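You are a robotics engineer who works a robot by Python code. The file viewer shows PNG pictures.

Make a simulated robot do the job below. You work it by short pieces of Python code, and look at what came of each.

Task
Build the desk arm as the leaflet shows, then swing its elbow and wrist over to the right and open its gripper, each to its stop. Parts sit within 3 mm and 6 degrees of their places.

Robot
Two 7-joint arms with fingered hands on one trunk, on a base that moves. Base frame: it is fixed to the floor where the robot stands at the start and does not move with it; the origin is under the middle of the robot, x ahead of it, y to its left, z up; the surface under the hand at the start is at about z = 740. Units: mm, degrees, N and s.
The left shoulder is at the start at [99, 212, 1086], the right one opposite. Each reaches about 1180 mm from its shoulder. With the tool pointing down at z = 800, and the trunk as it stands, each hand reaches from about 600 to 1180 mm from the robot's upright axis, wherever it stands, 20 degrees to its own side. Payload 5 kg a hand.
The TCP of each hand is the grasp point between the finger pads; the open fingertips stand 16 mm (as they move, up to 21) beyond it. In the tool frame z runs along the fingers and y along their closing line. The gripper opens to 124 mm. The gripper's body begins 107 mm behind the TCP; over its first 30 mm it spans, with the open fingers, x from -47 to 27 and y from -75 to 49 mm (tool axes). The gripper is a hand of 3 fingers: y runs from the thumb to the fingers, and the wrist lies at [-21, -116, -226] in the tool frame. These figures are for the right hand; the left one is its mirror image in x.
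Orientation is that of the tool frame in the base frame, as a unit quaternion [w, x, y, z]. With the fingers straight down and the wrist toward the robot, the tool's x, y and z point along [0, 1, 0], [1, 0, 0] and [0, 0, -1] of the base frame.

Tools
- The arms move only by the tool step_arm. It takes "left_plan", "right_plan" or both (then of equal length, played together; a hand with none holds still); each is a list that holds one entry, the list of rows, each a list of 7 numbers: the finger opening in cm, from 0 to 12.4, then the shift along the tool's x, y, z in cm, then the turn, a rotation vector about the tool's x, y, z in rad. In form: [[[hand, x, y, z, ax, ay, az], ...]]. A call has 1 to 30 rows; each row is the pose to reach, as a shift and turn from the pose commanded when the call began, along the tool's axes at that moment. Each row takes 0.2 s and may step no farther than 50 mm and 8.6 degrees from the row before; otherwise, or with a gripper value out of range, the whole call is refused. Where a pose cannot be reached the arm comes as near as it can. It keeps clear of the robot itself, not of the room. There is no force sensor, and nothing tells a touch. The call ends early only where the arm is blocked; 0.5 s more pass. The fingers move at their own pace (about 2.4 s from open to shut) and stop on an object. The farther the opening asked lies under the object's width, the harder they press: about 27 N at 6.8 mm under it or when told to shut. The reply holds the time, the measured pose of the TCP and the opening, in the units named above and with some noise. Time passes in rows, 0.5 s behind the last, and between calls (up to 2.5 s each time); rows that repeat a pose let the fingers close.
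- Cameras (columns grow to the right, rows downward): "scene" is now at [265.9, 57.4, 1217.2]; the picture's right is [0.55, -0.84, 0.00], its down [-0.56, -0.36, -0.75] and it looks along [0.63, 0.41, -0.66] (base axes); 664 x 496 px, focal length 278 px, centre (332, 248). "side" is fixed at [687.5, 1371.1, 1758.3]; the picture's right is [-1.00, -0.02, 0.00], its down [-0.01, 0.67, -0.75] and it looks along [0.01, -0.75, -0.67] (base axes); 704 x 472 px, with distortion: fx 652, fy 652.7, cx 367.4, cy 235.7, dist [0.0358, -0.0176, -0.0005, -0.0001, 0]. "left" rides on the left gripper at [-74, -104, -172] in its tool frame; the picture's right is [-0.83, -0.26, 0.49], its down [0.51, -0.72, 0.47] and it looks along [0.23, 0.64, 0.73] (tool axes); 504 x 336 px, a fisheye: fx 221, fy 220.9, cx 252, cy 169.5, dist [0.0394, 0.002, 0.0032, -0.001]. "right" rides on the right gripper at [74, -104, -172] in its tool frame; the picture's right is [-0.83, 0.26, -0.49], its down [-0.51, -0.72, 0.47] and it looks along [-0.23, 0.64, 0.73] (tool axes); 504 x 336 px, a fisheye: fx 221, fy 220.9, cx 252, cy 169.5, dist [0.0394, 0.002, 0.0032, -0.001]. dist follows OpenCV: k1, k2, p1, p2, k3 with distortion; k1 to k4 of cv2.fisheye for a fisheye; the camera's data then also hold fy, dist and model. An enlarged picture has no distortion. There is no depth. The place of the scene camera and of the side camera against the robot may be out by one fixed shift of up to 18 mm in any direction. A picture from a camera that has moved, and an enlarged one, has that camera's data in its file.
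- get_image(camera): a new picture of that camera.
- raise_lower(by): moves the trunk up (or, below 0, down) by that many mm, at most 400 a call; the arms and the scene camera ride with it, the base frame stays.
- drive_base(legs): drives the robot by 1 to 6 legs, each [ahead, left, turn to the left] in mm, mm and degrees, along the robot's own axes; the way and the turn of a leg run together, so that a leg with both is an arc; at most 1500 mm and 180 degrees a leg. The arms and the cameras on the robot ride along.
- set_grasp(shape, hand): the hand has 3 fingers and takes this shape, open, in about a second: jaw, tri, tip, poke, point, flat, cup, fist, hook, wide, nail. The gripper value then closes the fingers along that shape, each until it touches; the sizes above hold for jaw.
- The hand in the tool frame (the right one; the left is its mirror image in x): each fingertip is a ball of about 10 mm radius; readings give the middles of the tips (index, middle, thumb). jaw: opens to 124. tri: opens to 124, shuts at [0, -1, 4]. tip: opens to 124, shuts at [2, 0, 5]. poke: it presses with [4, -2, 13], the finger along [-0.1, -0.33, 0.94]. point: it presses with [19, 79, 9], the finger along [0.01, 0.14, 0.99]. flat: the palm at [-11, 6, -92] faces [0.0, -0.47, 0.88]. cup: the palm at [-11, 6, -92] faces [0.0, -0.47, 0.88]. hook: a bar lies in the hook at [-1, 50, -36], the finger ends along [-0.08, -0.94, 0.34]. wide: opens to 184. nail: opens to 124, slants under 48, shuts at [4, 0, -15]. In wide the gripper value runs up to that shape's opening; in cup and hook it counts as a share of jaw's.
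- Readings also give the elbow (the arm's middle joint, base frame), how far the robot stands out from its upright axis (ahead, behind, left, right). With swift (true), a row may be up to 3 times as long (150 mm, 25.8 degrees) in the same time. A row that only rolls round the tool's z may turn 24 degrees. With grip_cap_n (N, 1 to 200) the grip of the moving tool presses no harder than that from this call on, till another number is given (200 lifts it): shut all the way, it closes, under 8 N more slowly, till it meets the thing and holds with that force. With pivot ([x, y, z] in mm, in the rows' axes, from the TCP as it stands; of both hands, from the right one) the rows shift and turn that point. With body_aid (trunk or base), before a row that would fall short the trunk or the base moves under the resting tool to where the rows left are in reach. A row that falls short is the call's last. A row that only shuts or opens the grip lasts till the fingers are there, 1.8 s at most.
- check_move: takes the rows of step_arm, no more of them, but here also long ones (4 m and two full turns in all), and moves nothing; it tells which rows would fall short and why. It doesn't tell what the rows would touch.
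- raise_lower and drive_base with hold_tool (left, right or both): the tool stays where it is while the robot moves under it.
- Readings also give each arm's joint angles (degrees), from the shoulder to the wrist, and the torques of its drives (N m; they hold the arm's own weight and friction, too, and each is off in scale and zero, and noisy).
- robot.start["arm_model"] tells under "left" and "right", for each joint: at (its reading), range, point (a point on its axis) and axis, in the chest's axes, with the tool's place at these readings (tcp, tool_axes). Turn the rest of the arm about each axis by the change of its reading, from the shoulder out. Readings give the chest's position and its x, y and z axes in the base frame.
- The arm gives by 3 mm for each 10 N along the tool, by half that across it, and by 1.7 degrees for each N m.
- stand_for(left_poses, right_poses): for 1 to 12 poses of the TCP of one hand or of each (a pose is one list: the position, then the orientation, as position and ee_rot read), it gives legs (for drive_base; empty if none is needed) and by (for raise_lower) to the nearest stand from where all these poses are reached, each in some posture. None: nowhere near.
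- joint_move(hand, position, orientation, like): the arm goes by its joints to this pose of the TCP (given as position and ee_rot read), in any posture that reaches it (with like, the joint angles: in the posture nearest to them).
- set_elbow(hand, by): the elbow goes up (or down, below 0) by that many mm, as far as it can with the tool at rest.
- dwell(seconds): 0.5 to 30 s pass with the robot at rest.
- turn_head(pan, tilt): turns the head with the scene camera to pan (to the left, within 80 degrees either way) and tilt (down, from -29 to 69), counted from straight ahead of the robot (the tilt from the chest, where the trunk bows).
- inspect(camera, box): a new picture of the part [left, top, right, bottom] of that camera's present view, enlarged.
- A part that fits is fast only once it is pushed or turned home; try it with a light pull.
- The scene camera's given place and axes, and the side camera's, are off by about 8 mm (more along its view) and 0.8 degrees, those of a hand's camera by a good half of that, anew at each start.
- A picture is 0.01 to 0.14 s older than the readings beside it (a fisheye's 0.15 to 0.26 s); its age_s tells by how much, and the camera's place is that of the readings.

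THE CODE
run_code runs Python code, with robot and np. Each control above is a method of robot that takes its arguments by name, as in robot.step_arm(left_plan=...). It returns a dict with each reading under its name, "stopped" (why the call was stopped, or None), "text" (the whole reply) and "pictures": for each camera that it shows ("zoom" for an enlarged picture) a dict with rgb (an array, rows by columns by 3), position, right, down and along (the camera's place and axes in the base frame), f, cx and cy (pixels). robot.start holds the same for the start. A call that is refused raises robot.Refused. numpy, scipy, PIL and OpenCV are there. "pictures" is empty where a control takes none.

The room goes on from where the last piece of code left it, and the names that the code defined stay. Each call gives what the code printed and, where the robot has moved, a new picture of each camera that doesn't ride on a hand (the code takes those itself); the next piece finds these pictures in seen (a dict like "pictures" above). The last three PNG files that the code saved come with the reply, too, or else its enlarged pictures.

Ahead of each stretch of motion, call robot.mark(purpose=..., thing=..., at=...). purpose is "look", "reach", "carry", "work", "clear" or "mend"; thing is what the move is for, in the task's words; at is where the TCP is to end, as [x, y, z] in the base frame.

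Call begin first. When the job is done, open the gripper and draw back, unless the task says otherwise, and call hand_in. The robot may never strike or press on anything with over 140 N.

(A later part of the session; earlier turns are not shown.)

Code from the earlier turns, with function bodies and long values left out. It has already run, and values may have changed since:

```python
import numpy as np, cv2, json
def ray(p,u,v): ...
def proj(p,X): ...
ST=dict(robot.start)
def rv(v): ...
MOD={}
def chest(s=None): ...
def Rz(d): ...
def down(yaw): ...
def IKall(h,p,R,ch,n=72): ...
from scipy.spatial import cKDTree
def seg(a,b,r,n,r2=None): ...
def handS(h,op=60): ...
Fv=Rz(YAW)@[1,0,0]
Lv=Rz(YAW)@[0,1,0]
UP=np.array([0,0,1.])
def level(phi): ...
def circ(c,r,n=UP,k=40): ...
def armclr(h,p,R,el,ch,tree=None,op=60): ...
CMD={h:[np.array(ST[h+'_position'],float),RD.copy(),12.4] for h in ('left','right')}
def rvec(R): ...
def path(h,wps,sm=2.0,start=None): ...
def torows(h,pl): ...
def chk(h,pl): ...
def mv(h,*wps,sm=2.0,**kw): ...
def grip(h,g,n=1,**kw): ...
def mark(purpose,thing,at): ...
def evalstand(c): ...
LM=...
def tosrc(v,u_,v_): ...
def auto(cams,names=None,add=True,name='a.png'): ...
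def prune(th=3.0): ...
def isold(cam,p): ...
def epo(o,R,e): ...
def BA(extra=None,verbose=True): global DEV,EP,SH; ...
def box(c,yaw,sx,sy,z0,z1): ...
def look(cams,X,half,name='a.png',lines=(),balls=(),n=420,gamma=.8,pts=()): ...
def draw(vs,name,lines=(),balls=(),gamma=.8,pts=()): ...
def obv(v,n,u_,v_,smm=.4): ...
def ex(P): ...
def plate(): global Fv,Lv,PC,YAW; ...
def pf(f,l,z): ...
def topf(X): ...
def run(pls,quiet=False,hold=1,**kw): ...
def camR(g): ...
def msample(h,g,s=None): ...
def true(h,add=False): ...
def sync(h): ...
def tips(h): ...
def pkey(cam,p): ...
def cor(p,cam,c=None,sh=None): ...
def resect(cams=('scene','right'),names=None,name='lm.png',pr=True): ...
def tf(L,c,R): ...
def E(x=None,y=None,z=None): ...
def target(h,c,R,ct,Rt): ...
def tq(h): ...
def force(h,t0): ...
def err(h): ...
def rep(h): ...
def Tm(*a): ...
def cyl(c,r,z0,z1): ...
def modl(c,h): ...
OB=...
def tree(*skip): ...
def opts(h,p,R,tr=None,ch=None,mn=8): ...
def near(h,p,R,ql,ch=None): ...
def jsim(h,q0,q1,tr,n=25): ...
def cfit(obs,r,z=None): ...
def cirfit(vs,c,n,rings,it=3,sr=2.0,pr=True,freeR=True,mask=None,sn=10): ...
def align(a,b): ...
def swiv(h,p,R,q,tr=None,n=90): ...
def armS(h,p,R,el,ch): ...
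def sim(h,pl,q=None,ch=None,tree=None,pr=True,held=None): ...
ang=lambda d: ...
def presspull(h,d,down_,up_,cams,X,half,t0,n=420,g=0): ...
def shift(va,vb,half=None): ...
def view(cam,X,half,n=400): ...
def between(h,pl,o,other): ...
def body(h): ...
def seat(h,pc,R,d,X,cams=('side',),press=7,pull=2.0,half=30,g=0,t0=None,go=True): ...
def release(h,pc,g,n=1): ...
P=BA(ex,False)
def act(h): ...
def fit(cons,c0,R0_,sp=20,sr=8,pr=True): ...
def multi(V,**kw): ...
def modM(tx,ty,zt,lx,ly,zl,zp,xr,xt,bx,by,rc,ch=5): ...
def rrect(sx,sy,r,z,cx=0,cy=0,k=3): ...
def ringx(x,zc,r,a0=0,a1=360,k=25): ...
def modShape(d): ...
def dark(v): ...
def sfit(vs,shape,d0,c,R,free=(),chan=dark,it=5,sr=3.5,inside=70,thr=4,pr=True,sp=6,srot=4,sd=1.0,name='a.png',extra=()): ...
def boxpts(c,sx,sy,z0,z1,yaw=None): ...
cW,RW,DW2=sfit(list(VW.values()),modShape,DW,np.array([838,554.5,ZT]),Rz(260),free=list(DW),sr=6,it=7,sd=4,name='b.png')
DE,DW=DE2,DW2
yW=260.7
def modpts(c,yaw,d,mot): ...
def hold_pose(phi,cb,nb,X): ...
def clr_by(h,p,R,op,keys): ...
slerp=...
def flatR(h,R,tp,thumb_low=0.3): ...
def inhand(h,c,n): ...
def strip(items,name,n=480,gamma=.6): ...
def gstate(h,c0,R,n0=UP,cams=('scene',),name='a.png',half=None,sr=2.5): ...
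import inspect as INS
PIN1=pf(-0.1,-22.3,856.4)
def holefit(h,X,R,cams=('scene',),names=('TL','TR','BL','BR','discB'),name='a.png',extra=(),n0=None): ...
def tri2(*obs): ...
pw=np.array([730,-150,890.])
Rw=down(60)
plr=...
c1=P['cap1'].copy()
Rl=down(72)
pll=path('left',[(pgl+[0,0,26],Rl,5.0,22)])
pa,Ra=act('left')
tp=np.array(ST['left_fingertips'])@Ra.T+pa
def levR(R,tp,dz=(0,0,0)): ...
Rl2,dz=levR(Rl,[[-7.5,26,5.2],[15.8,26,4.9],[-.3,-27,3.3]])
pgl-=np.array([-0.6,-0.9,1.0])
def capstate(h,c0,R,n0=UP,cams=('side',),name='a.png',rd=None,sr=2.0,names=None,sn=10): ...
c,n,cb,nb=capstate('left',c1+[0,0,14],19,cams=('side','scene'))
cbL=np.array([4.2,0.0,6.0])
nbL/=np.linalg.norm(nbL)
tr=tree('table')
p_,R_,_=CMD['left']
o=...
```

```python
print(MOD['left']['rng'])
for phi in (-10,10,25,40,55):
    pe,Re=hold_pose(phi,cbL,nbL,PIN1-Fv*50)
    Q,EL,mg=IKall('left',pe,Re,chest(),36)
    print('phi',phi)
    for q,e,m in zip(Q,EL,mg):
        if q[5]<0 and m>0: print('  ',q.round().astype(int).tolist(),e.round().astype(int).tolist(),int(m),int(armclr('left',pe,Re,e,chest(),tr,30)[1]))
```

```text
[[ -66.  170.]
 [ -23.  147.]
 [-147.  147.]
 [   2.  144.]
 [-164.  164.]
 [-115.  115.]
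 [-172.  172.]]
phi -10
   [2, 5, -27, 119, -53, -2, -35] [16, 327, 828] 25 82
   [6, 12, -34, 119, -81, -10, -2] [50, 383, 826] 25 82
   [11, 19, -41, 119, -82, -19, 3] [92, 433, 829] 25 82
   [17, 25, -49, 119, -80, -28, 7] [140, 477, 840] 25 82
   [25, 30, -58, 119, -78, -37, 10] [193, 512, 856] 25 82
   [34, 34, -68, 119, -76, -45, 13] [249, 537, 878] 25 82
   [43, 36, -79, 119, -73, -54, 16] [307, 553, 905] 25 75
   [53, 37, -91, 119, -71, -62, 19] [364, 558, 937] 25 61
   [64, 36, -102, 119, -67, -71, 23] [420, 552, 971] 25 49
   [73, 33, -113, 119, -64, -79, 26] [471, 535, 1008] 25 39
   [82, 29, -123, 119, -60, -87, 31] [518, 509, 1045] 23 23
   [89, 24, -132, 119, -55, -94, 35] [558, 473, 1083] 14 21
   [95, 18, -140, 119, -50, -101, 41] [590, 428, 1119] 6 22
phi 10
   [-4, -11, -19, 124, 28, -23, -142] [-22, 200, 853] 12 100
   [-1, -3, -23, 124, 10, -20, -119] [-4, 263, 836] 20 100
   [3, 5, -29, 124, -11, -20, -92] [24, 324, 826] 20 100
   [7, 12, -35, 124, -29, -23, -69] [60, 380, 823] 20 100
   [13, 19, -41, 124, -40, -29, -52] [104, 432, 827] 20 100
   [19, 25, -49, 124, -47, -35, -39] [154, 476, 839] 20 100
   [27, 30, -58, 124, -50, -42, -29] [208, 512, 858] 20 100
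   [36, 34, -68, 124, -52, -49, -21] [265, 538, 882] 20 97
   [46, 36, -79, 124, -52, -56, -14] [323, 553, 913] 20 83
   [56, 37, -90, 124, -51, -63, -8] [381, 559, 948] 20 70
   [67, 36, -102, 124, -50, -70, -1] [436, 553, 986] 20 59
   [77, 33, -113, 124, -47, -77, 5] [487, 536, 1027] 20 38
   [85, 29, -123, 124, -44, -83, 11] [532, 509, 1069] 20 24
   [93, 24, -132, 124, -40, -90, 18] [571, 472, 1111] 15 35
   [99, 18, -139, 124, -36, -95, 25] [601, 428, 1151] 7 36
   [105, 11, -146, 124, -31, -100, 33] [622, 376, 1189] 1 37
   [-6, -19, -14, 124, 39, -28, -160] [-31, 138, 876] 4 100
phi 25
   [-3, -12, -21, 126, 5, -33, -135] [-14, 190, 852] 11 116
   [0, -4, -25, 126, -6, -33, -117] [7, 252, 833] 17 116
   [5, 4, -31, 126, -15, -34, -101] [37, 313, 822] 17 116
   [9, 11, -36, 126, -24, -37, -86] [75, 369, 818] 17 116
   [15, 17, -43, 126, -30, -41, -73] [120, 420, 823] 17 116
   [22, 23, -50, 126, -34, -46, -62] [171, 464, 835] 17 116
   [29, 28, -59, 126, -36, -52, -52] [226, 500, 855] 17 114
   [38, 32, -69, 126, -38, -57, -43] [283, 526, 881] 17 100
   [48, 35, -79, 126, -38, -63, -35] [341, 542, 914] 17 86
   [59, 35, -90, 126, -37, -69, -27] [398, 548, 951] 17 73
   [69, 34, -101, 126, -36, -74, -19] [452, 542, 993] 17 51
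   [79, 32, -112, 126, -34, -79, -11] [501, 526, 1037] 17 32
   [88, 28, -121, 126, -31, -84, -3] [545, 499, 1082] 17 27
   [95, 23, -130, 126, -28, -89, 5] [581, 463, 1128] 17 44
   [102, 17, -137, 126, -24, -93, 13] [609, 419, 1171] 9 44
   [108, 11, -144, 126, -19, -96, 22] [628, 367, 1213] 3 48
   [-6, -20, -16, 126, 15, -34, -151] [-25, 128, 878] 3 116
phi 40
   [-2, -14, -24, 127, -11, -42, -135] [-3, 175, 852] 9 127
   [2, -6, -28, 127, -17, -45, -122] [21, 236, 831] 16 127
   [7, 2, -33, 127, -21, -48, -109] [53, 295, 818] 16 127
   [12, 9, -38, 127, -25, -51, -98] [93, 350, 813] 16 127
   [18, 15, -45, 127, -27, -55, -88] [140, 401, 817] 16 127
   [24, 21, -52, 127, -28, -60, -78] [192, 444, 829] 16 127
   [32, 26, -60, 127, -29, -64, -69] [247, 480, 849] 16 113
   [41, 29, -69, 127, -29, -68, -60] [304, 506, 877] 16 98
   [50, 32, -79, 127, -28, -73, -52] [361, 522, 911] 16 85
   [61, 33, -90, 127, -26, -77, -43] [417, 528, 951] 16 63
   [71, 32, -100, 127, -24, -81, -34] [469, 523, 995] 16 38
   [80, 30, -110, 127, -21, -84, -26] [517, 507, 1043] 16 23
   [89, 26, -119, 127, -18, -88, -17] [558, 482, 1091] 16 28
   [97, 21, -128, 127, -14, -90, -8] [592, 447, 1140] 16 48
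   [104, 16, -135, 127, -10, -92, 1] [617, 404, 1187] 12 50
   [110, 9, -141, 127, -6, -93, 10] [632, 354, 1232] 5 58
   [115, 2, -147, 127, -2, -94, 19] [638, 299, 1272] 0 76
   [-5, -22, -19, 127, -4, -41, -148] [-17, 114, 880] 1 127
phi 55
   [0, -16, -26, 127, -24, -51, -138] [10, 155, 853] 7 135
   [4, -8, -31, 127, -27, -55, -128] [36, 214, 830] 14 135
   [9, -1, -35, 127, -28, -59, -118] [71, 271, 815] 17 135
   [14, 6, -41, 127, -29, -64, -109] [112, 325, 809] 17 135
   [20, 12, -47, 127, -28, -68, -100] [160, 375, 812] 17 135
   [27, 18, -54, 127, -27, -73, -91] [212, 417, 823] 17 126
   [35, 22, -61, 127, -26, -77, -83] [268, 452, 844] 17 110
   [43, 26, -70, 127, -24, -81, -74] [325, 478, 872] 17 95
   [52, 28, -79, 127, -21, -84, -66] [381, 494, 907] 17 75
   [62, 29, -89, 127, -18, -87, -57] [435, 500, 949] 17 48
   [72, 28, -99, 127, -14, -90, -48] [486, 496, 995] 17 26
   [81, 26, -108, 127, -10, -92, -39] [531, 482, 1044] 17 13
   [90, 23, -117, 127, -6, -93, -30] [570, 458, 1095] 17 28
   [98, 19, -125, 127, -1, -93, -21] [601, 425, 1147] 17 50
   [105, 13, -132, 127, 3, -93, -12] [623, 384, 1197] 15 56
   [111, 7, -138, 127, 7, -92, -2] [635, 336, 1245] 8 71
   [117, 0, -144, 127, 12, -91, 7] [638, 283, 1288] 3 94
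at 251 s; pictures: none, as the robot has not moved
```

```python
phi=48
pe,Re=hold_pose(phi,cbL,nbL,PIN1-Fv*(38.7+12.5+10)); _,Re0=hold_pose(0,cbL,nbL,PIN1)
roll=rvec(Re0.T@Re)
def Rt(t): return slerp(R_,Re0,t)@rv(roll*t)
wps=[(p_+[-5,-12,70],None,0,25),(np.array([860,480,965.]),Rt(.12),0,42),(np.array([780,240,1040.]),Rt(.42),0,45),(np.array([665,80,1000.]),Rt(.82),0,40),(pe-Fv*12+UP*40,Re,0,30),(pe,Re,0,15)]
pl=path('left',wps,sm=2.5); o=sim('left',pl,tree=tr,held=38); print([int(x[4]) for x in o]); print([int(x[5]) for x in o]); print([int(x[3]) for x in o])
chk('left',pl)
print(between('left',pl,o,body('right')))
```

```text
left 36 rows; end q [ 113.    4. -142.  128.    4.  -94.    9.] elbow [ 637.  310. 1258.] maxerr 0.2 margin 2 hand 8 arm 63 dq 7
[22, 24, 27, 33, 45, 59, 79, 98, 116, 133, 120, 110, 106, 104, 103, 100, 96, 90, 86, 83, 83, 83, 69, 59, 50, 44, 37, 30, 30, 29, 18, 20, 19, 15, 10, 8]
[62, 69, 81, 94, 102, 111, 121, 132, 138, 135, 122, 112, 109, 114, 125, 138, 148, 154, 155, 158, 161, 166, 172, 177, 184, 190, 193, 189, 180, 163, 145, 130, 110, 96, 86, 79]
[29, 29, 29, 29, 29, 28, 27, 26, 23, 20, 18, 16, 14, 13, 12, 11, 11, 11, 11, 10, 9, 8, 7, 7, 6, 6, 6, 4, 2, 2, 2, 2, 2, 2, 3, 4]
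left hand would fall short: row 26, 27, 28, 29, 30 (row 26: joint 6, 7 at its end (1 is at the shoulder); short by 24.0 mm and 175.0 degrees; another posture of the arm reaches the last pose; with body_aid the robot looks for a place from which the rows are in reach)
left fingertips at the last pose, as now bent (base frame): [[647.0, 48.0, 831.0], [652.0, 29.0, 847.0], [642.0, 72.0, 873.0]]
121.86525020060873
at 251 s; pictures: scene, side
```

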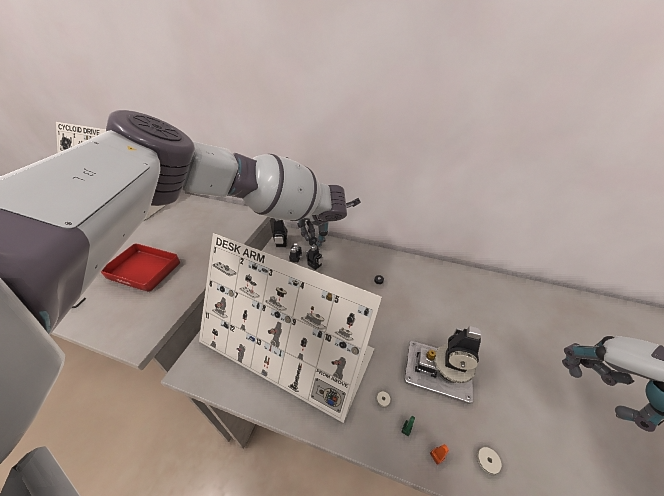

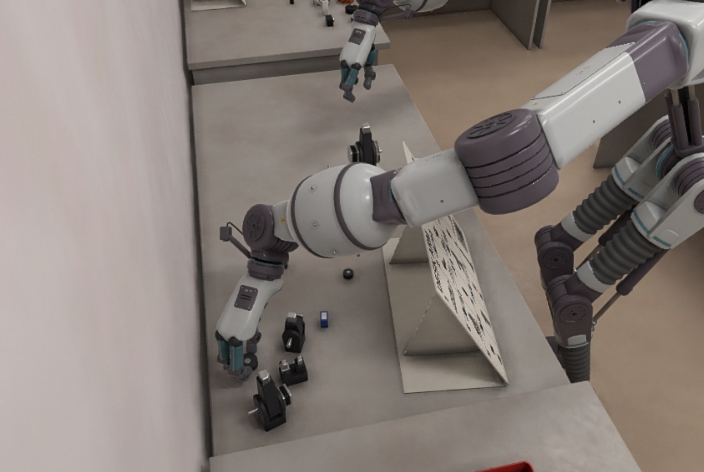

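```python
def chk(h,pl):
    sub=pl if len(pl)<=30 else [pl[j] for j in np.linspace(0,len(pl)-1,30).astype(int)]
    rows=np.array(torows(h,sub),float); prev=np.zeros(3)
    for r_ in rows:
        v_=r_[4:7].copy(); a=np.linalg.norm(v_)
        if a>1e-6:
            alt=v_*(1-2*np.pi/a)
            if np.linalg.norm(alt-prev)<np.linalg.norm(v_-prev): v_=alt
        r_[4:7]=v_; prev=v_
    print(robot.check_move(**{h+'_plan':[rows.tolist()]})['text'][:500])
chk('left',pl)
```

```text
every row is in reach
left fingertips at the last pose, as now bent (base frame): [[647.0, 48.0, 831.0], [652.0, 29.0, 847.0], [642.0, 72.0, 873.0]]
at 251 s; pictures: scene, side
```

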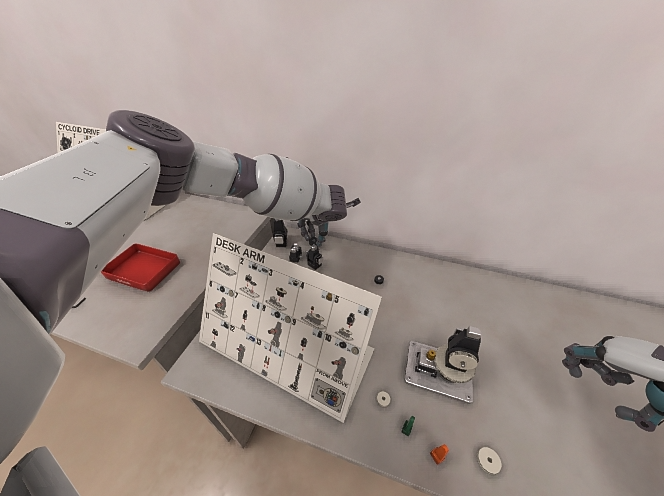

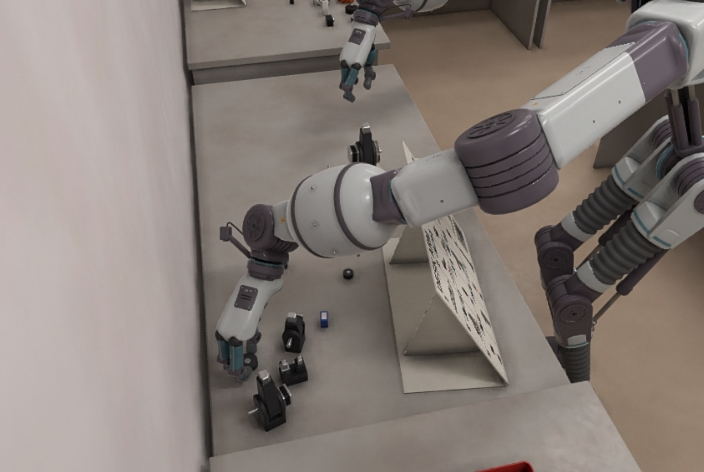

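```python
mark('carry','large cap',pe+Fv*20)
run({'left':pl[:14]},hold=0,quiet=True)
run({'left':pl[14:29]},hold=0)
o=sim('left',pl[29:],tree=tr,held=38); print([int(x[5]) for x in o])
assert min(x[5] for x in o)>28 and ST['left_gripper_width']>25
run({'left':pl[29:]})
print(armclr('left',*CMD['left'][:2],np.array(ST['left_elbow']),chest(),tr,38))
p_,R_,_=CMD['left']
c,n,cb,nb=capstate('left',p_+R_@cbL,19,R_@nbL,cams=('scene','right'),names=['TL','TR','BL','BR','discB','disc3']); print(topf(c)-topf(PIN1))
```

```text
left t 258.4 cmd [651.13  68.64 957.64] err(f,l,z) [-1.46 -0.13  0.34] rot [ 0.2  0.1 -0. ] w 0.1 
  q [ 120.    9. -134.  135.    9. -100.   22.] el [ 637.  348. 1319.] tips [[-8.6, 6.0, 6.1], [16.3, 4.7, 4.2], [0.9, -5.8, 3.0]]
left 7 rows; end q [ 110.    8. -139.  128.    1.  -94.    3.] elbow [ 633.  341. 1233.] maxerr 0.2 margin 6 hand 8 arm 70 dq 3
[123, 116, 106, 95, 82, 74, 69]
Traceback (most recent call last):
  File "code149", line 6, in <module>
    assert min(x[5] for x in o)>28 and ST['left_gripper_width']>25
           ^^^^^^^^^^^^^^^^^^^^^^^^^^^^^^^^^^^^^^^^^^^^^^^^^^^^^^^
AssertionError
at 258 s; pictures: scene, side
```

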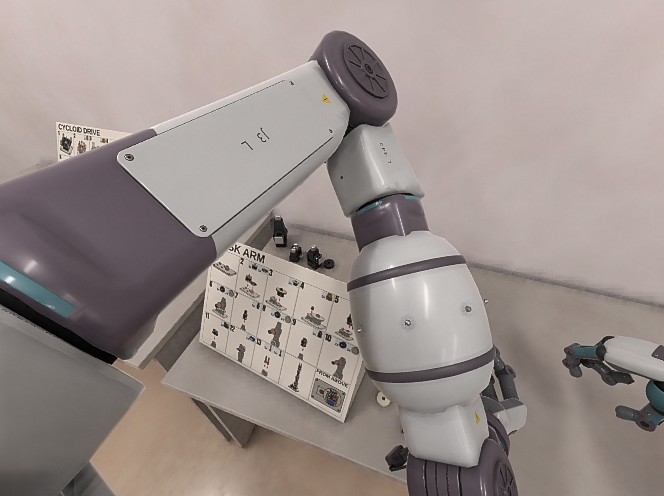

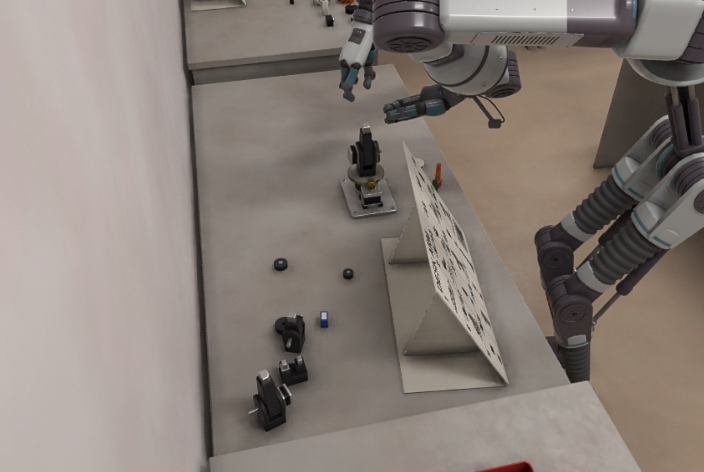

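```python
resect(('scene','side'),pr=False)
vs=look(['scene','side','right'],np.array([850,545,760.]),75,n=660,gamma=.6,lines=[circ(np.array([*cW[:2],740.]),18)])
```

```text
at 258 s; pictures: lm.png, a.png
```

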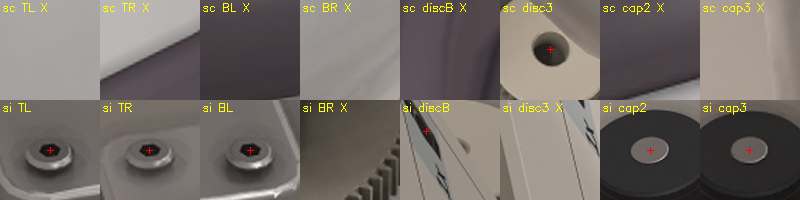

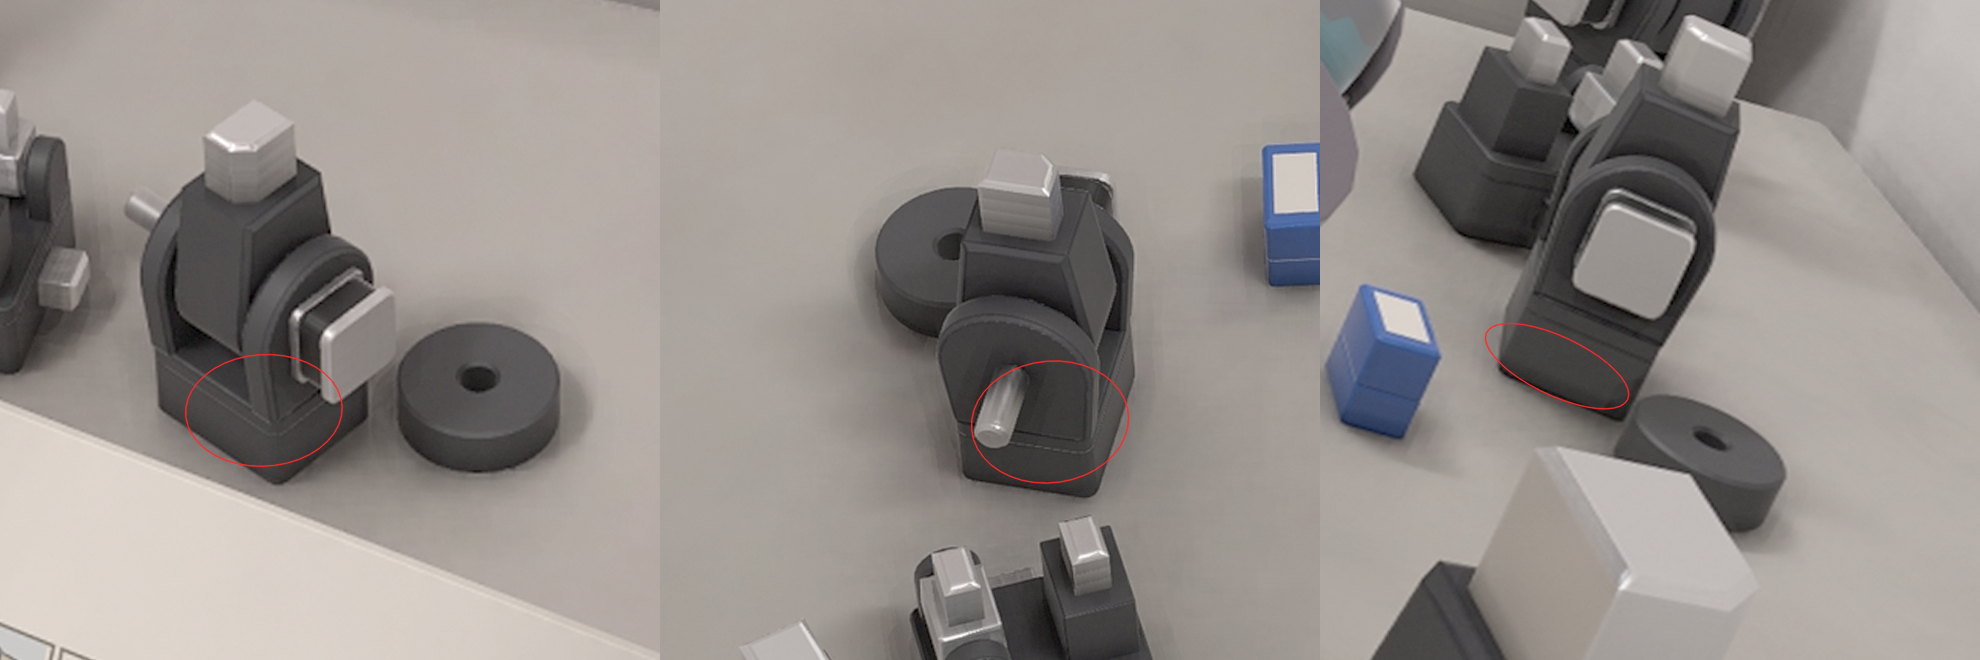

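```python
resect(('scene','side','right'),names=['TL','TR','BL','disc3','cap2','cap3'])
vs=look(['scene','side','right'],np.array([852,520,752.]),35,n=600); vl=list(vs.values())
X,e=tri2((vs['scene'],*proj(vs['scene'],np.array([852,520,752.]))),(vs['right'],*proj(vs['right'],np.array([852,520,752.]))))
draw(vl,'b.png',gamma=.6)
vw=[view(c_,np.array([*cW[:2],780.]),62,600) for c_ in ('scene','side','right')]
cW2,RW2,_=sfit(vw,modShape,DW,np.array([*cW[:2],740.]),Rz(yW)); print(cW,yW)
pa,Ra=act('right'); tp=np.array(ST['right_fingertips'])@Ra.T+pa
vh=look(['scene','side','left'],pa+Ra@np.array([0,5,-40]),70,name='c.png',n=660,balls=tp,gamma=.7)
```

```text
scene dev [-0.03  0.02 -0.01 -0.01 -0.01  0.01] {'disc3': 0.0}
side dev [ 0.05 -0.02 -0.02  0.01  0.   -0.  ] {'TL': 0.2, 'TR': 0.0, 'BL': 0.3, 'cap2': 0.2, 'cap3': 0.3}
right dev [-0.84  0.48 -0.13 -0.03 -0.11  0.04] {'TR': 0.5, 'BL': 0.2, 'disc3': 0.3, 'cap2': 0.1, 'cap3': 0.3}
sfit [836.77 554.93 739.08] plate [242.62 419.71 739.08] rot(f,l,z) ('yaw', np.float64(-98.68140975082255), array([-0.,  0.,  1.])) inl 197 / 209 {} sd [0.07 0.11 0.07 0.21 0.13 0.18]
[836.71 554.97 739.5 ] 260.7
at 258 s; pictures: b.png, a.png, c.png
```

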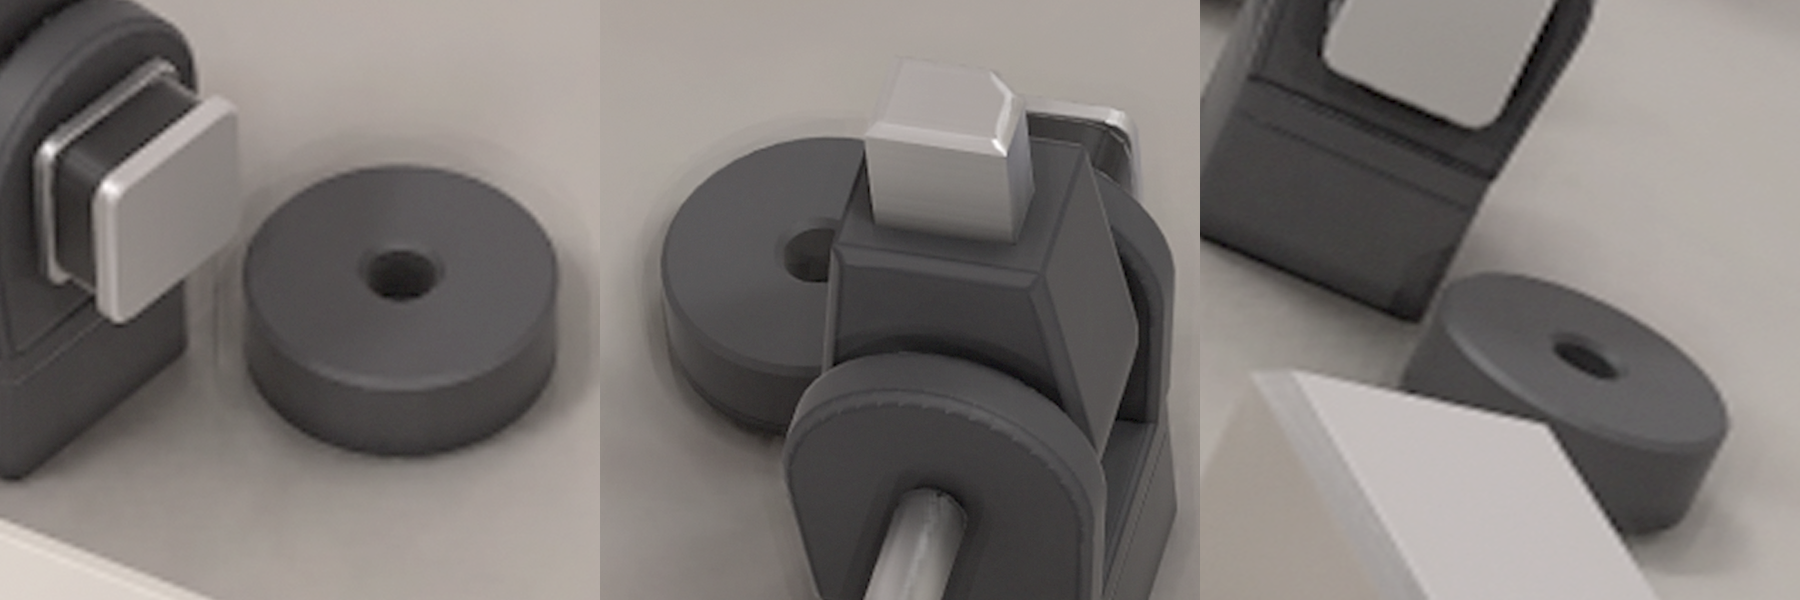

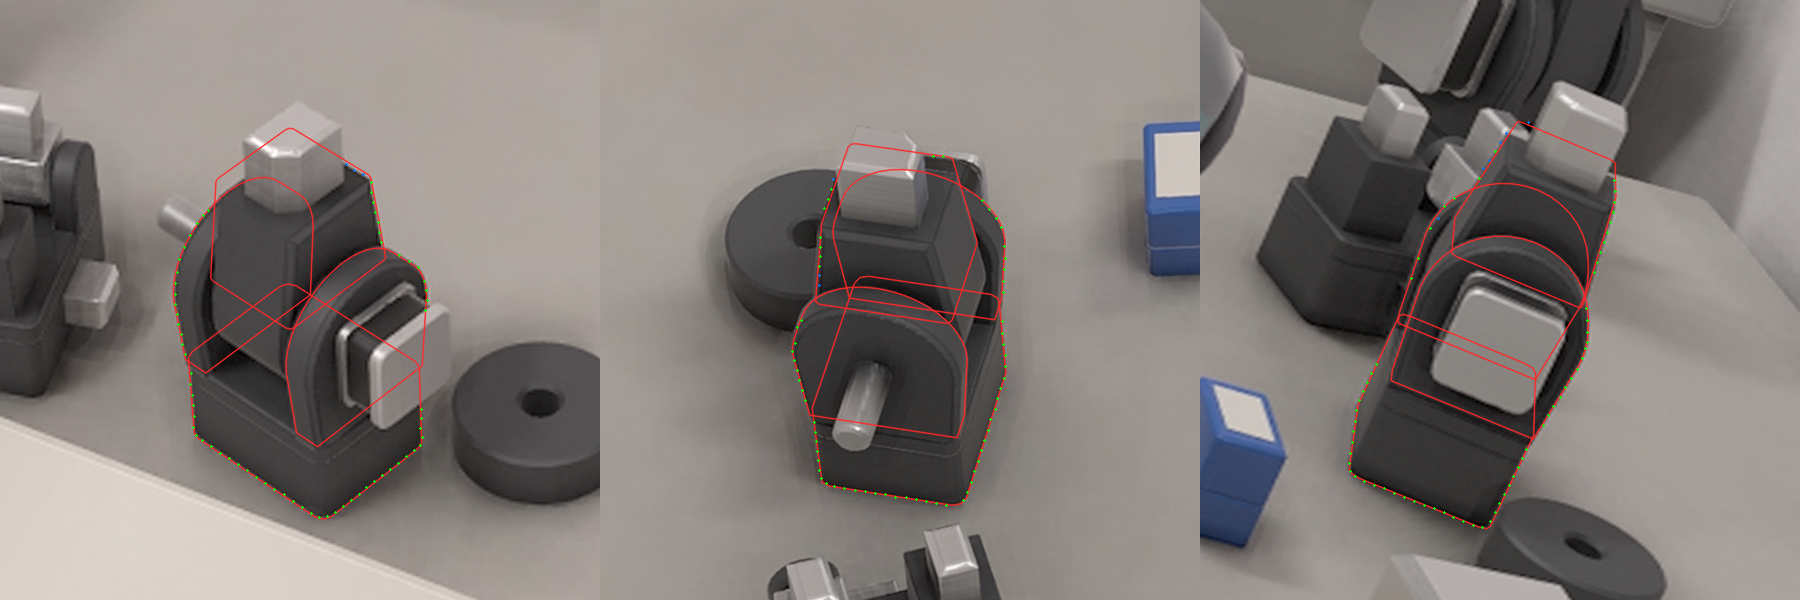

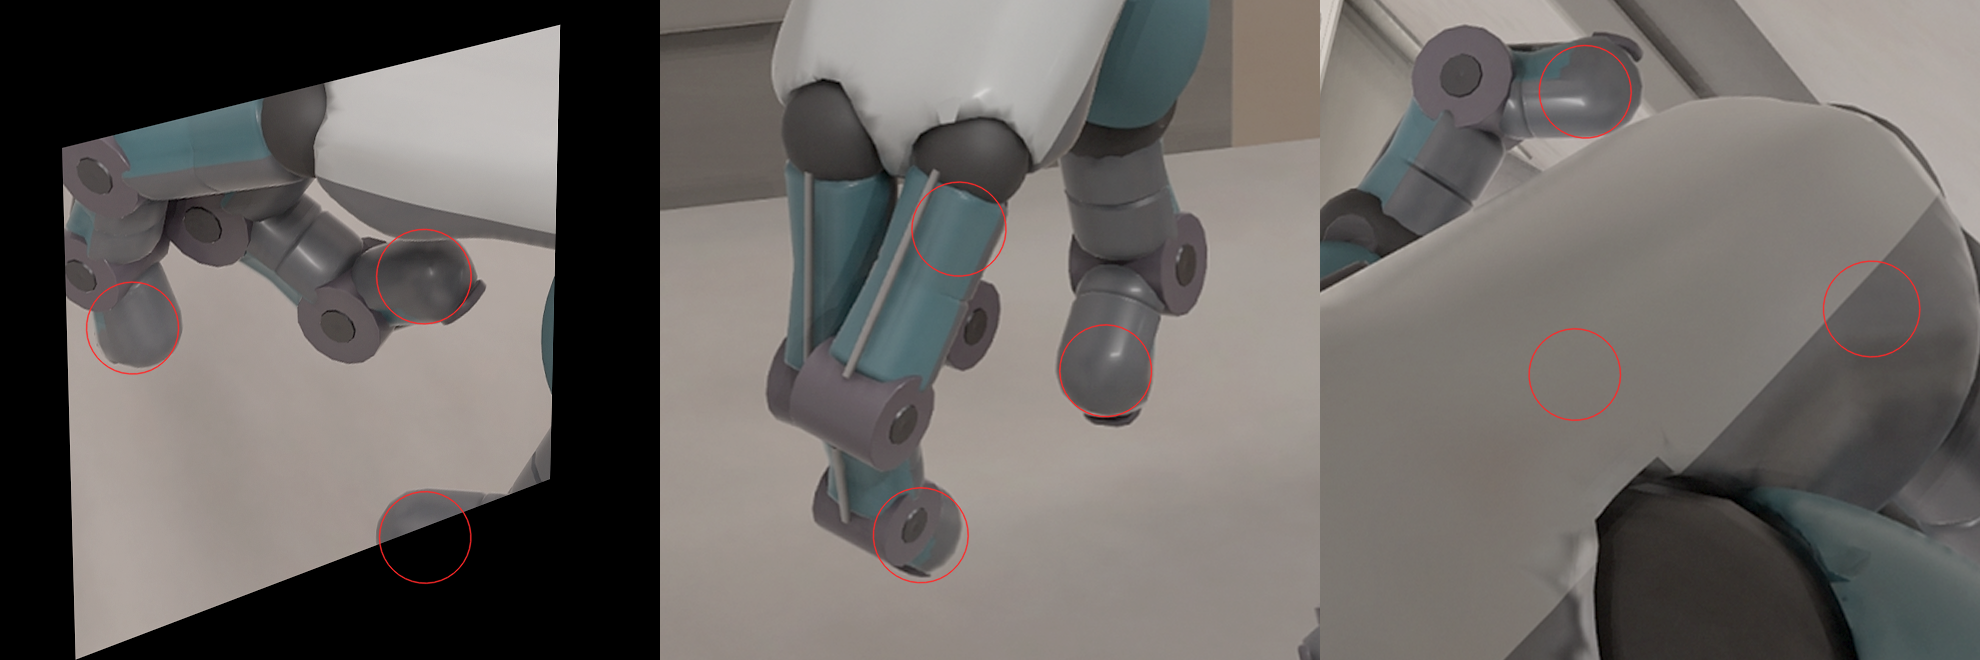

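```python
for nm,ob in dict(iPIP=[(vh['scene'],95,175),(vh['side'],242,425)],iDIP=[(vh['scene'],80,275),(vh['side'],254,524)],mDIP=[(vh['scene'],337,325),(vh['side'],313,325)],tIP=[(vh['side'],526,265),(vh['left'],140,75)]).items():
    X,e=tri2(*ob); print(nm,Ra.T@(X-pa),np.linalg.norm(e[0]))
o_,d_=ray(vh['scene'],203,225); ob_=Ra.T@(o_-pa); db_=Ra.T@d_; print('mPIP',ob_+db_*(-4-ob_[0])/db_[0])
print(ST['right_fingertips'])
cC,e=tri2((vs['scene'],403,272),(vs['right'],385,357),(vs['side'],222,255)); print('cap',cC,e)
for ob in ([(vs['scene'],232,103),(vw[2],0,0)],):
    pass
RW=Rz(261.3)
for u,v_ in ((232,103),(112,188),(120,320)):
    o_,d_=ray(vs['scene'],u,v_)
    print([np.round(RW.T@(o_+d_*(z-o_[2])/d_[2]-cW2),1).tolist() for z in (771,791,793)])
print(DW)
```

```text
iPIP [ 14.67  64.02 -49.1 ] 0.2976092901660584
iDIP [ 11.12  54.23 -19.74] 0.4494459695209442
mDIP [ -4.31   4.2  -39.14] 0.5872854571998177
tIP [  8.88 -62.35 -25.76] 1.1844689262285648
mPIP [ -4.    39.83 -38.27]
[[2.5, 38.3, -7.1], [-12.8, -3.9, -56.8], [1.8, -40.3, -9.2]]
cap [862.2  512.78 751.68] [array([ 0.26, -0.34,  0.13]), array([-0.12,  0.11,  0.07]), array([-0.14,  0.23, -0.2 ])]
[[17.5, 25.2, 31.9], [31.8, 10.1, 51.9], [33.2, 8.6, 53.9]]
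[[16.7, 5.6, 31.9], [31.0, -8.8, 51.9], [32.5, -10.3, 53.9]]
[[31.9, -9.3, 31.9], [45.8, -23.3, 51.9], [47.2, -24.7, 53.9]]
{'bx': np.float64(39.651930904585974), 'by': np.float64(31.6021420759479), 'bh': np.float64(22.704074345047378), 'lx': np.float64(23.383511951275928), 'ly': np.float64(22.17676762587955), 'lw': np.float64(28.98092577903592), 'zl': np.float64(75.12021725945515), 'zp': np.float64(42.1326780859026), 'rc': np.float64(17.723294842307737)}
at 258 s; pictures: none, as the robot has not moved
```

```python
def nailS(h,op=40):
    g=op/2+9.5
    def kn(x,y,z,w=5.5): return [[x+a,y+b,z+c_,6.5] for a in (-w+1,w-1) for b,c_ in ((4,0),(-4,0),(0,4),(0,-4))]
    H=np.vstack([seg([3,g,-14],[3,g+20,-22],9.5,3,9.5),kn(3,g+20,-22),seg([3,g+20,-22],[5,g+30,-52],10,4,10),kn(5,g+30,-52),seg([5,g+30,-52],[10,42,-95],11,5,13),
       seg([3,-g,-14],[3,-g-26,-18],10.5,3,10.5),kn(3,-g-26,-18,7),seg([3,-g-26,-18],[0,-g-28,-55],12,4,14),
       seg([-13,-4,-62],[-14,4,-42],9.5,3,9.5),kn(-14,4,-41),seg([-14,4,-41],[-14,40,-39],10,4,10),kn(-14,40,-39),seg([-14,40,-39],[-20,42,-95],11,5,13)])
    if h=='left': H[:,0]*=-1
    return np.vstack([H,handS(h,op)[-22:]])
print(len(handS('left')), handS('left')[-22:][:2])
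def boxp(c,R,lo,hi,st=2.0):
    g=[np.linspace(a,b,max(2,int((b-a)/st)+1)) for a,b in zip(lo,hi)]; A=np.array(np.meshgrid(*g)).reshape(3,-1).T
    return A@R.T+c
WRP=np.vstack([boxp(cW2,RW,(-19.8,-15.8,0),(19.8,15.8,23)),boxp(cW2,RW,(-19.8,-17.7,23),(19.8,17.7,55)),boxp(cW2,RW,(19,-10.5,31),(32.5,10.5,53)),boxp(cW2,RW,(-12,-13,50),(12,13,89))])
tW=cKDTree(WRP); tO=cKDTree(np.vstack([OB[k] for k in ('palm','servo','elb','wall','leaf')]))
for yaw in (35,45,55):
  for tl_ in (0,10,15,20):
    R=down(yaw)@rv(np.radians([0,-tl_,0])); assert tl_==0 or (R@np.array([0,0,-1.]))@(cC-cW2)*1>0
    p=cC+[0,0,0.5]-R@np.array([-3,0,-14]); out=[]
    for op in (46,32):
        H=nailS('left',op); W=H[:,:3]@R.T+p; out+=[round((tW.query(W)[0]-H[:,3]).min(),1),round((tO.query(W)[0]-H[:,3]).min())]
    print(yaw,tl_,out,opts('left',p,R,tr)[:2])
```

```text
42 [[ -0.  -40.    3.   12. ]
 [ -0.  -41.2  -9.6  12.6]]
35 0 [np.float64(-4.4), 8, np.float64(-4.4), 11] [([-57, 138, 28, 91, 42, -42, 123], 1318, 8, 31), ([-57, 138, 28, 91, -138, 42, -57], 1318, 8, 31)]
35 10 [np.float64(-8.1), 6, np.float64(-8.1), 9] [([114, -15, 136, 92, -30, -36, -86], 1272, 8, 26), ([114, -15, 136, 92, 150, 36, 94], 1272, 8, 26)]
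Traceback (most recent call last):
  File "code153", line 18, in <module>
    R=down(yaw)@rv(np.radians([0,-tl_,0])); assert tl_==0 or (R@np.array([0,0,-1.]))@(cC-cW2)*1>0
                                                   ^^^^^^^^^^^^^^^^^^^^^^^^^^^^^^^^^^^^^^^^^^^^^^
AssertionError
at 258 s; pictures: none, as the robot has not moved
```

```python
_ns=INS.getsource(nailS).replace('[-22:]','[-16:]'); exec(_ns)
for yaw in (40,50,60):
  for tl_ in (0,10,15,20):
    R=down(yaw)@rv(np.radians([0,tl_,0]))
    p=cC+[0,0,0.5]-R@np.array([-3,0,-14]); out=[]
    for op in (46,32):
        H=nailS('left',op); W=H[:,:3]@R.T+p; d_=tW.query(W)[0]-H[:,3]; out+=[float(round(d_.min(),1)),H[d_.argmin(),:3].round().tolist(),round((tO.query(W)[0]-H[:,3]).min())]
    print(yaw,tl_,out,[x for x in opts('left',p,R,tr) if x[0][5]<0 and x[0][1]<90])
```

```text
40 0 [-5.2, [18.0, 4.0, -37.0], 13, -5.2, [18.0, 4.0, -37.0], 15] []
40 10 [-1.4, [18.0, 4.0, -37.0], 14, -1.4, [18.0, 4.0, -37.0], 16] [([116, 43, -139, 88, 49, -58, 109], 1280, 8, 33)]
40 15 [1.0, [18.0, 4.0, -37.0], 14, 1.0, [18.0, 4.0, -37.0], 16] [([115, 41, -137, 86, 51, -62, 104], 1272, 10, 37)]
40 20 [3.5, [18.0, 4.0, -37.0], 14, 3.5, [18.0, 4.0, -37.0], 17] [([114, 40, -135, 84, 53, -67, 100], 1264, 12, 41)]
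50 0 [-5.5, [18.0, 8.0, -41.0], 23, -5.5, [18.0, 8.0, -41.0], 24] []
50 10 [-1.8, [18.0, 8.0, -41.0], 24, -1.8, [18.0, 8.0, -41.0], 25] [([115, 41, -137, 86, 55, -63, 113], 1273, 10, 40)]
50 15 [0.9, [18.0, 8.0, -41.0], 24, 0.9, [18.0, 8.0, -41.0], 25] [([109, 43, -126, 83, 53, -72, 105], 1238, 20, 36)]
50 20 [3.3, [18.0, 4.0, -37.0], 24, 3.3, [18.0, 4.0, -37.0], 25] [([112, 38, -133, 81, 59, -72, 104], 1257, 13, 52)]
60 0 [-6.1, [14.0, 16.0, -40.0], 33, -6.1, [14.0, 16.0, -40.0], 33] [([116, 42, -138, 88, 53, -61, 129], 1278, 8, 33)]
60 10 [-1.7, [18.0, 8.0, -41.0], 34, -1.7, [18.0, 8.0, -41.0], 33] [([109, 42, -126, 83, 56, -72, 115], 1239, 20, 39)]
60 15 [0.3, [18.0, 8.0, -41.0], 34, 0.3, [18.0, 8.0, -41.0], 34] [([108, 41, -125, 80, 58, -76, 110], 1232, 22, 45)]
60 20 [2.8, [18.0, 8.0, -41.0], 34, 2.8, [18.0, 8.0, -41.0], 34] [([107, 39, -123, 77, 60, -80, 106], 1224, 23, 50)]
at 258 s; pictures: none, as the robot has not moved
```

```python
for yaw in (-100,-108,-115,-122,-130):
    R=down(yaw); p=cC+[0,0,0.5]-R@np.array([-3,0,-14]); out=[]
    for op in (46,32):
        H=nailS('left',op); W=H[:,:3]@R.T+p; d_=tW.query(W)[0]-H[:,3]; d2=tO.query(W)[0]-H[:,3]; out+=[float(round(d_.min(),1)),H[d_.argmin(),:3].round().tolist(),round(d2.min()),H[d2.argmin(),:3].round().tolist()]
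    print(yaw,out,[x for x in opts('left',p,R,tr) if x[0][5]<0 and x[0][1]<90])
```

```text
-100 [1.3, [-0.0, -42.0, -60.0], 32, [-0.0, -60.0, -55.0], 1.2, [-0.0, -38.0, -60.0], 35, [21.0, -116.0, -226.0]] [([93, 43, -99, 46, 134, -74, -112], 1154, 30, 36)]
-108 [6.9, [-0.0, -42.0, -60.0], 22, [21.0, -116.0, -226.0], 6.2, [-0.0, -38.0, -60.0], 22, [21.0, -116.0, -226.0]] []
-115 [11.7, [-0.0, -42.0, -60.0], 12, [21.0, -116.0, -226.0], 10.6, [-0.0, -38.0, -60.0], 12, [21.0, -116.0, -226.0]] []
-122 [16.4, [-0.0, -42.0, -60.0], 3, [21.0, -116.0, -226.0], 14.7, [-0.0, -38.0, -60.0], 3, [21.0, -116.0, -226.0]] []
-130 [21.3, [-0.0, -42.0, -60.0], -5, [21.0, -116.0, -226.0], 18.3, [-3.0, -26.0, -14.0], -5, [21.0, -116.0, -226.0]] []
at 258 s; pictures: none, as the robot has not moved
```

```python
p_,R_,_=CMD['left']; Rp=down(-112); ppk=cC+[0,0,0.5]-Rp@np.array([-3,0,-14])
OB['wr']=WRP[::7]
tr=tree('table')
wps=[(np.array([720,140,1030.]),slerp(R_,Rp,.35),None,42),(np.array([830,380,960.]),slerp(R_,Rp,.85),None,45),(ppk+[0,-25,125],Rp,None,35)]
plA=path('left',wps,sm=2.5); o=sim('left',plA,tree=tr,held=38); print([int(x[4]) for x in o]); print([int(x[5]) for x in o])
plB=path('left',[(ppk+[0,0,40],Rp,4.6,25),(ppk,Rp,4.6,15)],start=list(plA[-1])); o2=sim('left',plB,q=o[-1][0],tree=tr); qpk=o2[-1][0]
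print([int(x[5]) for x in o2])
```

```text
left 17 rows; end q [ 113.   44. -120.   57.  144.  -78. -116.] elbow [ 523.  612. 1266.] maxerr 0.2 margin 6 hand 21 arm 24 dq 25
[27, 20, 24, 44, 64, 82, 95, 84, 93, 118, 141, 122, 93, 66, 42, 26, 21]
[131, 142, 161, 182, 183, 180, 178, 184, 197, 199, 166, 124, 94, 68, 44, 28, 23]
left 9 rows; end q [  99.   38. -115.   39.  145.  -79. -126.] elbow [ 540.  568. 1173.] maxerr 0.3 margin 19 hand 10 arm 18 dq 3
[22, 22, 20, 19, 18, 17, 17, 17, 17]
at 258 s; pictures: none, as the robot has not moved
```

```python
import time as _t; _t0=_t.time()
def ang2(A,B): return np.degrees(np.linalg.norm(rvec(A@B.T)))
qR=np.array(ST['right_joint angles']); Rfin=level(160); pfin=PIN1-Fv*62; res_=[]
for Hc in ([800,120,1000],[800,20,960]):
  Hc=np.array(Hc,float)
  for psi in (50,70,90):
    for ph in (90,135,180,225):
      RR=Rz(psi)@level(ph); a=RR[:,2]
      for sg in (1,-1):
        y=sg*RR[:,0]; RL=np.stack([np.cross(y,-a),y,-a],1)
        if ang2(RL,Rp)>140: continue
        pL=Hc+a*3; pR=Hc-a*8
        plL=path('left',[(ppk+[0,-30,110],Rp,4,50,20),(pL,RL,4,80,18)],sm=1,start=[ppk,Rp,4]); oL=sim('left',plL,q=qpk,tree=tr,pr=False)
        plR=path('right',[(pR,RR,5,70,18)],sm=1); oR=sim('right',plR,tree=tr,pr=False)
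        res_.append((Hc,psi,ph,sg,RL,RR))
        print(Hc,psi,ph,sg,'turnL %.0f R %.0f+%.0f'%(ang2(RL,Rp),ang2(RR,CMD['right'][1]),ang2(RR,Rfin)),'L',oL[-1][0].round().astype(int).tolist(),'e %.0f m %.0f c %.0f %.0f'%(max(x[2] for x in oL),min(x[3] for x in oL),oL[-1][4],oL[-1][5]),'R',oR[-1][0].round().astype(int).tolist(),'e %.0f m %.0f c %.0f %.0f'%(max(x[2] for x in oR),min(x[3] for x in oR),oR[-1][4],oR[-1][5]))
print(_t.time()-_t0)
```

```text
[ 800.  120. 1000.] 50 90 1 turnL 118 R 177+84 L [71, 46, -65, 88, 161, -42, -12] e 0 m 2 c 93 -51 R [53, 33, -35, 116, 62, -65, 165] e 0 m 7 c 21 180
[ 800.  120. 1000.] 50 90 -1 turnL 122 R 177+84 L [82, 13, -47, 42, 133, -135, -183] e 3 m -20 c 19 -7 R [53, 33, -35, 116, 62, -65, 165] e 0 m 7 c 21 180
[ 800.  120. 1000.] 50 135 -1 turnL 100 R 151+56 L [80, 12, -51, 34, 161, -130, -135] e 2 m -15 c 34 -34 R [39, 20, -8, 105, 82, -88, -172] e 140 m -0 c 7 215
[ 800.  120. 1000.] 50 180 -1 turnL 90 R 122+54 L [66, 16, -37, 51, 162, -102, -89] e 0 m 2 c 91 -47 R [53, 26, -28, 91, 122, -75, -163] e 0 m 9 c 40 172
[ 800.  120. 1000.] 50 225 -1 turnL 97 R 100+80 L [58, 29, -41, 73, 161, -68, -53] e 0 m 2 c 84 -45 R [44, 15, -17, 87, 133, -72, -135] e 0 m 30 c 68 127
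[ 800.  120. 1000.] 70 90 1 turnL 130 R 163+96 L [59, 49, -57, 102, 160, -15, -14] e 0 m 2 c 44 -70 R [61, 35, -40, 105, 86, -69, 139] e 0 m 33 c 43 203
[ 800.  120. 1000.] 70 90 -1 turnL 111 R 163+96 L [70, 21, -35, 62, 132, -115, -173] e 0 m -1 c 68 -57 R [61, 35, -40, 105, 86, -69, 139] e 0 m 33 c 43 203
[ 800.  120. 1000.] 70 135 -1 turnL 94 R 165+74 L [70, 24, -48, 58, 162, -104, -141] e 0 m 2 c 86 -55 R [56, 11, -12, 89, 89, -109, -194] e 39 m -22 c 33 143
[ 800.  120. 1000.] 70 180 -1 turnL 91 R 135+72 L [55, 23, -32, 70, 162, -80, -98] e 0 m 2 c 91 -51 R [63, 19, -29, 74, 125, -100, -167] e 0 m 5 c 45 156
[ 800.  120. 1000.] 70 225 1 turnL 138 R 109+93 L [63, 19, -20, 79, 101, -115, -205] e 1 m -33 c 79 -51 R [56, 14, -22, 70, 139, -93, -132] e 0 m 22 c 83 118
[ 800.  120. 1000.] 70 225 -1 turnL 105 R 109+93 L [46, 31, -33, 88, 161, -46, -61] e 0 m 2 c 53 -70 R [56, 14, -22, 70, 139, -93, -132] e 0 m 22 c 83 118
[ 800.  120. 1000.] 90 90 -1 turnL 102 R 149+109 L [60, 29, -32, 80, 131, -91, -169] e 0 m 2 c 76 -49 R [68, 31, -42, 91, 99, -83, 118] e 0 m 26 c 62 208
[ 800.  120. 1000.] 90 135 -1 turnL 90 R 179+93 L [60, 32, -43, 76, 162, -80, -147] e 0 m 2 c 97 -46 R [69, 15, -27, 72, 101, -116, -209] e 2 m -37 c 47 158
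[ 800.  120. 1000.] 90 180 -1 turnL 95 R 148+92 L [44, 25, -26, 85, 162, -60, -109] e 0 m 2 c 63 -76 R [76, 15, -41, 54, 132, -119, -176] e 0 m -4 c 56 137
[ 800.  120. 1000.] 90 225 1 turnL 125 R 119+107 L [53, 17, -10, 94, 91, -103, -191] e 7 m -19 c 72 -63 R [71, 12, -38, 49, 151, -113, -134] e 0 m 2 c 93 112
[ 800.  120. 1000.] 90 225 -1 turnL 115 R 119+107 L [34, 27, -24, 100, 159, -27, -72] e 0 m 2 c -2 -70 R [71, 12, -38, 49, 151, -113, -134] e 0 m 2 c 93 112
[800.  20. 960.] 50 90 1 turnL 118 R 177+84 L [71, 37, -69, 85, 161, -35, -16] e 0 m 2 c 54 -48 R [50, 46, -35, 114, 75, -55, 155] e 0 m 17 c 50 226
[800.  20. 960.] 50 90 -1 turnL 122 R 177+84 L [82, 3, -43, 32, 121, -133, -188] e 6 m -18 c 45 -14 R [50, 46, -35, 114, 75, -55, 155] e 0 m 17 c 50 226
[800.  20. 960.] 50 135 -1 turnL 100 R 151+56 L [83, 1, -59, 20, 159, -130, -145] e 5 m -15 c 61 -26 R [27, 25, 0, 104, 88, -90, -171] e 209 m 1 c 71 278
[800.  20. 960.] 50 180 -1 turnL 90 R 122+54 L [68, 9, -44, 42, 161, -102, -97] e 0 m 2 c 64 -52 R [49, 30, -22, 86, 125, -84, -169] e 0 m 3 c 41 244
[800.  20. 960.] 50 225 -1 turnL 97 R 100+80 L [60, 21, -47, 68, 162, -65, -59] e 0 m 2 c 52 -48 R [43, 21, -13, 81, 138, -81, -138] e 0 m 26 c 64 211
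[800.  20. 960.] 70 90 1 turnL 130 R 163+96 L [60, 39, -61, 99, 160, -9, -20] e 0 m 2 c 44 -75 R [58, 45, -39, 102, 96, -66, 127] e 0 m 34 c 56 254
[800.  20. 960.] 70 90 -1 turnL 111 R 163+96 L [67, 9, -28, 58, 118, -115, -173] e 0 m -1 c 30 -48 R [58, 45, -39, 102, 96, -66, 127] e 0 m 34 c 56 254
[800.  20. 960.] 70 135 -1 turnL 94 R 165+74 L [72, 16, -55, 52, 161, -101, -147] e 0 m 2 c 55 -49 R [54, 17, -8, 85, 92, -113, -202] e 66 m -30 c 46 209
[800.  20. 960.] 70 180 -1 turnL 91 R 135+72 L [57, 16, -39, 64, 162, -78, -106] e 0 m 2 c 55 -46 R [59, 19, -17, 69, 120, -112, -169] e 0 m 3 c 49 207
[800.  20. 960.] 70 225 1 turnL 138 R 109+93 L [62, 8, -20, 76, 90, -113, -206] e 2 m -34 c 25 -50 R [55, 19, -19, 63, 142, -102, -134] e 0 m 13 c 68 193
[800.  20. 960.] 70 225 -1 turnL 105 R 109+93 L [48, 23, -38, 83, 160, -43, -68] e 0 m 2 c 43 -77 R [55, 19, -19, 63, 142, -102, -134] e 0 m 13 c 68 193
[800.  20. 960.] 90 90 -1 turnL 102 R 149+109 L [59, 19, -32, 77, 123, -88, -170] e 0 m 2 c 11 -51 R [65, 39, -41, 87, 104, -84, 108] e 0 m 26 c 60 269
[800.  20. 960.] 90 135 -1 turnL 90 R 179+93 L [61, 25, -49, 72, 161, -76, -153] e 0 m 2 c 43 -53 R [67, 21, -25, 69, 101, -121, -217] e 3 m -45 c 54 209
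[800.  20. 960.] 90 180 -1 turnL 95 R 148+92 L [45, 18, -32, 80, 161, -58, -117] e 0 m 2 c 33 -72 R [74, 19, -39, 49, 130, -127, -182] e 2 m -12 c 57 160
[800.  20. 960.] 90 225 1 turnL 125 R 119+107 L [39, 18, -11, 96, 86, -94, -177] e 190 m -5 c 4 -74 R [75, 20, -52, 41, 162, -121, -142] e 0 m -6 c 75 178
[800.  20. 960.] 90 225 -1 turnL 115 R 119+107 L [35, 18, -29, 95, 160, -25, -81] e 0 m 2 c 17 -72 R [75, 20, -52, 41, 162, -121, -142] e 0 m -6 c 75 178
11.857821941375732
at 258 s; pictures: none, as the robot has not moved
```

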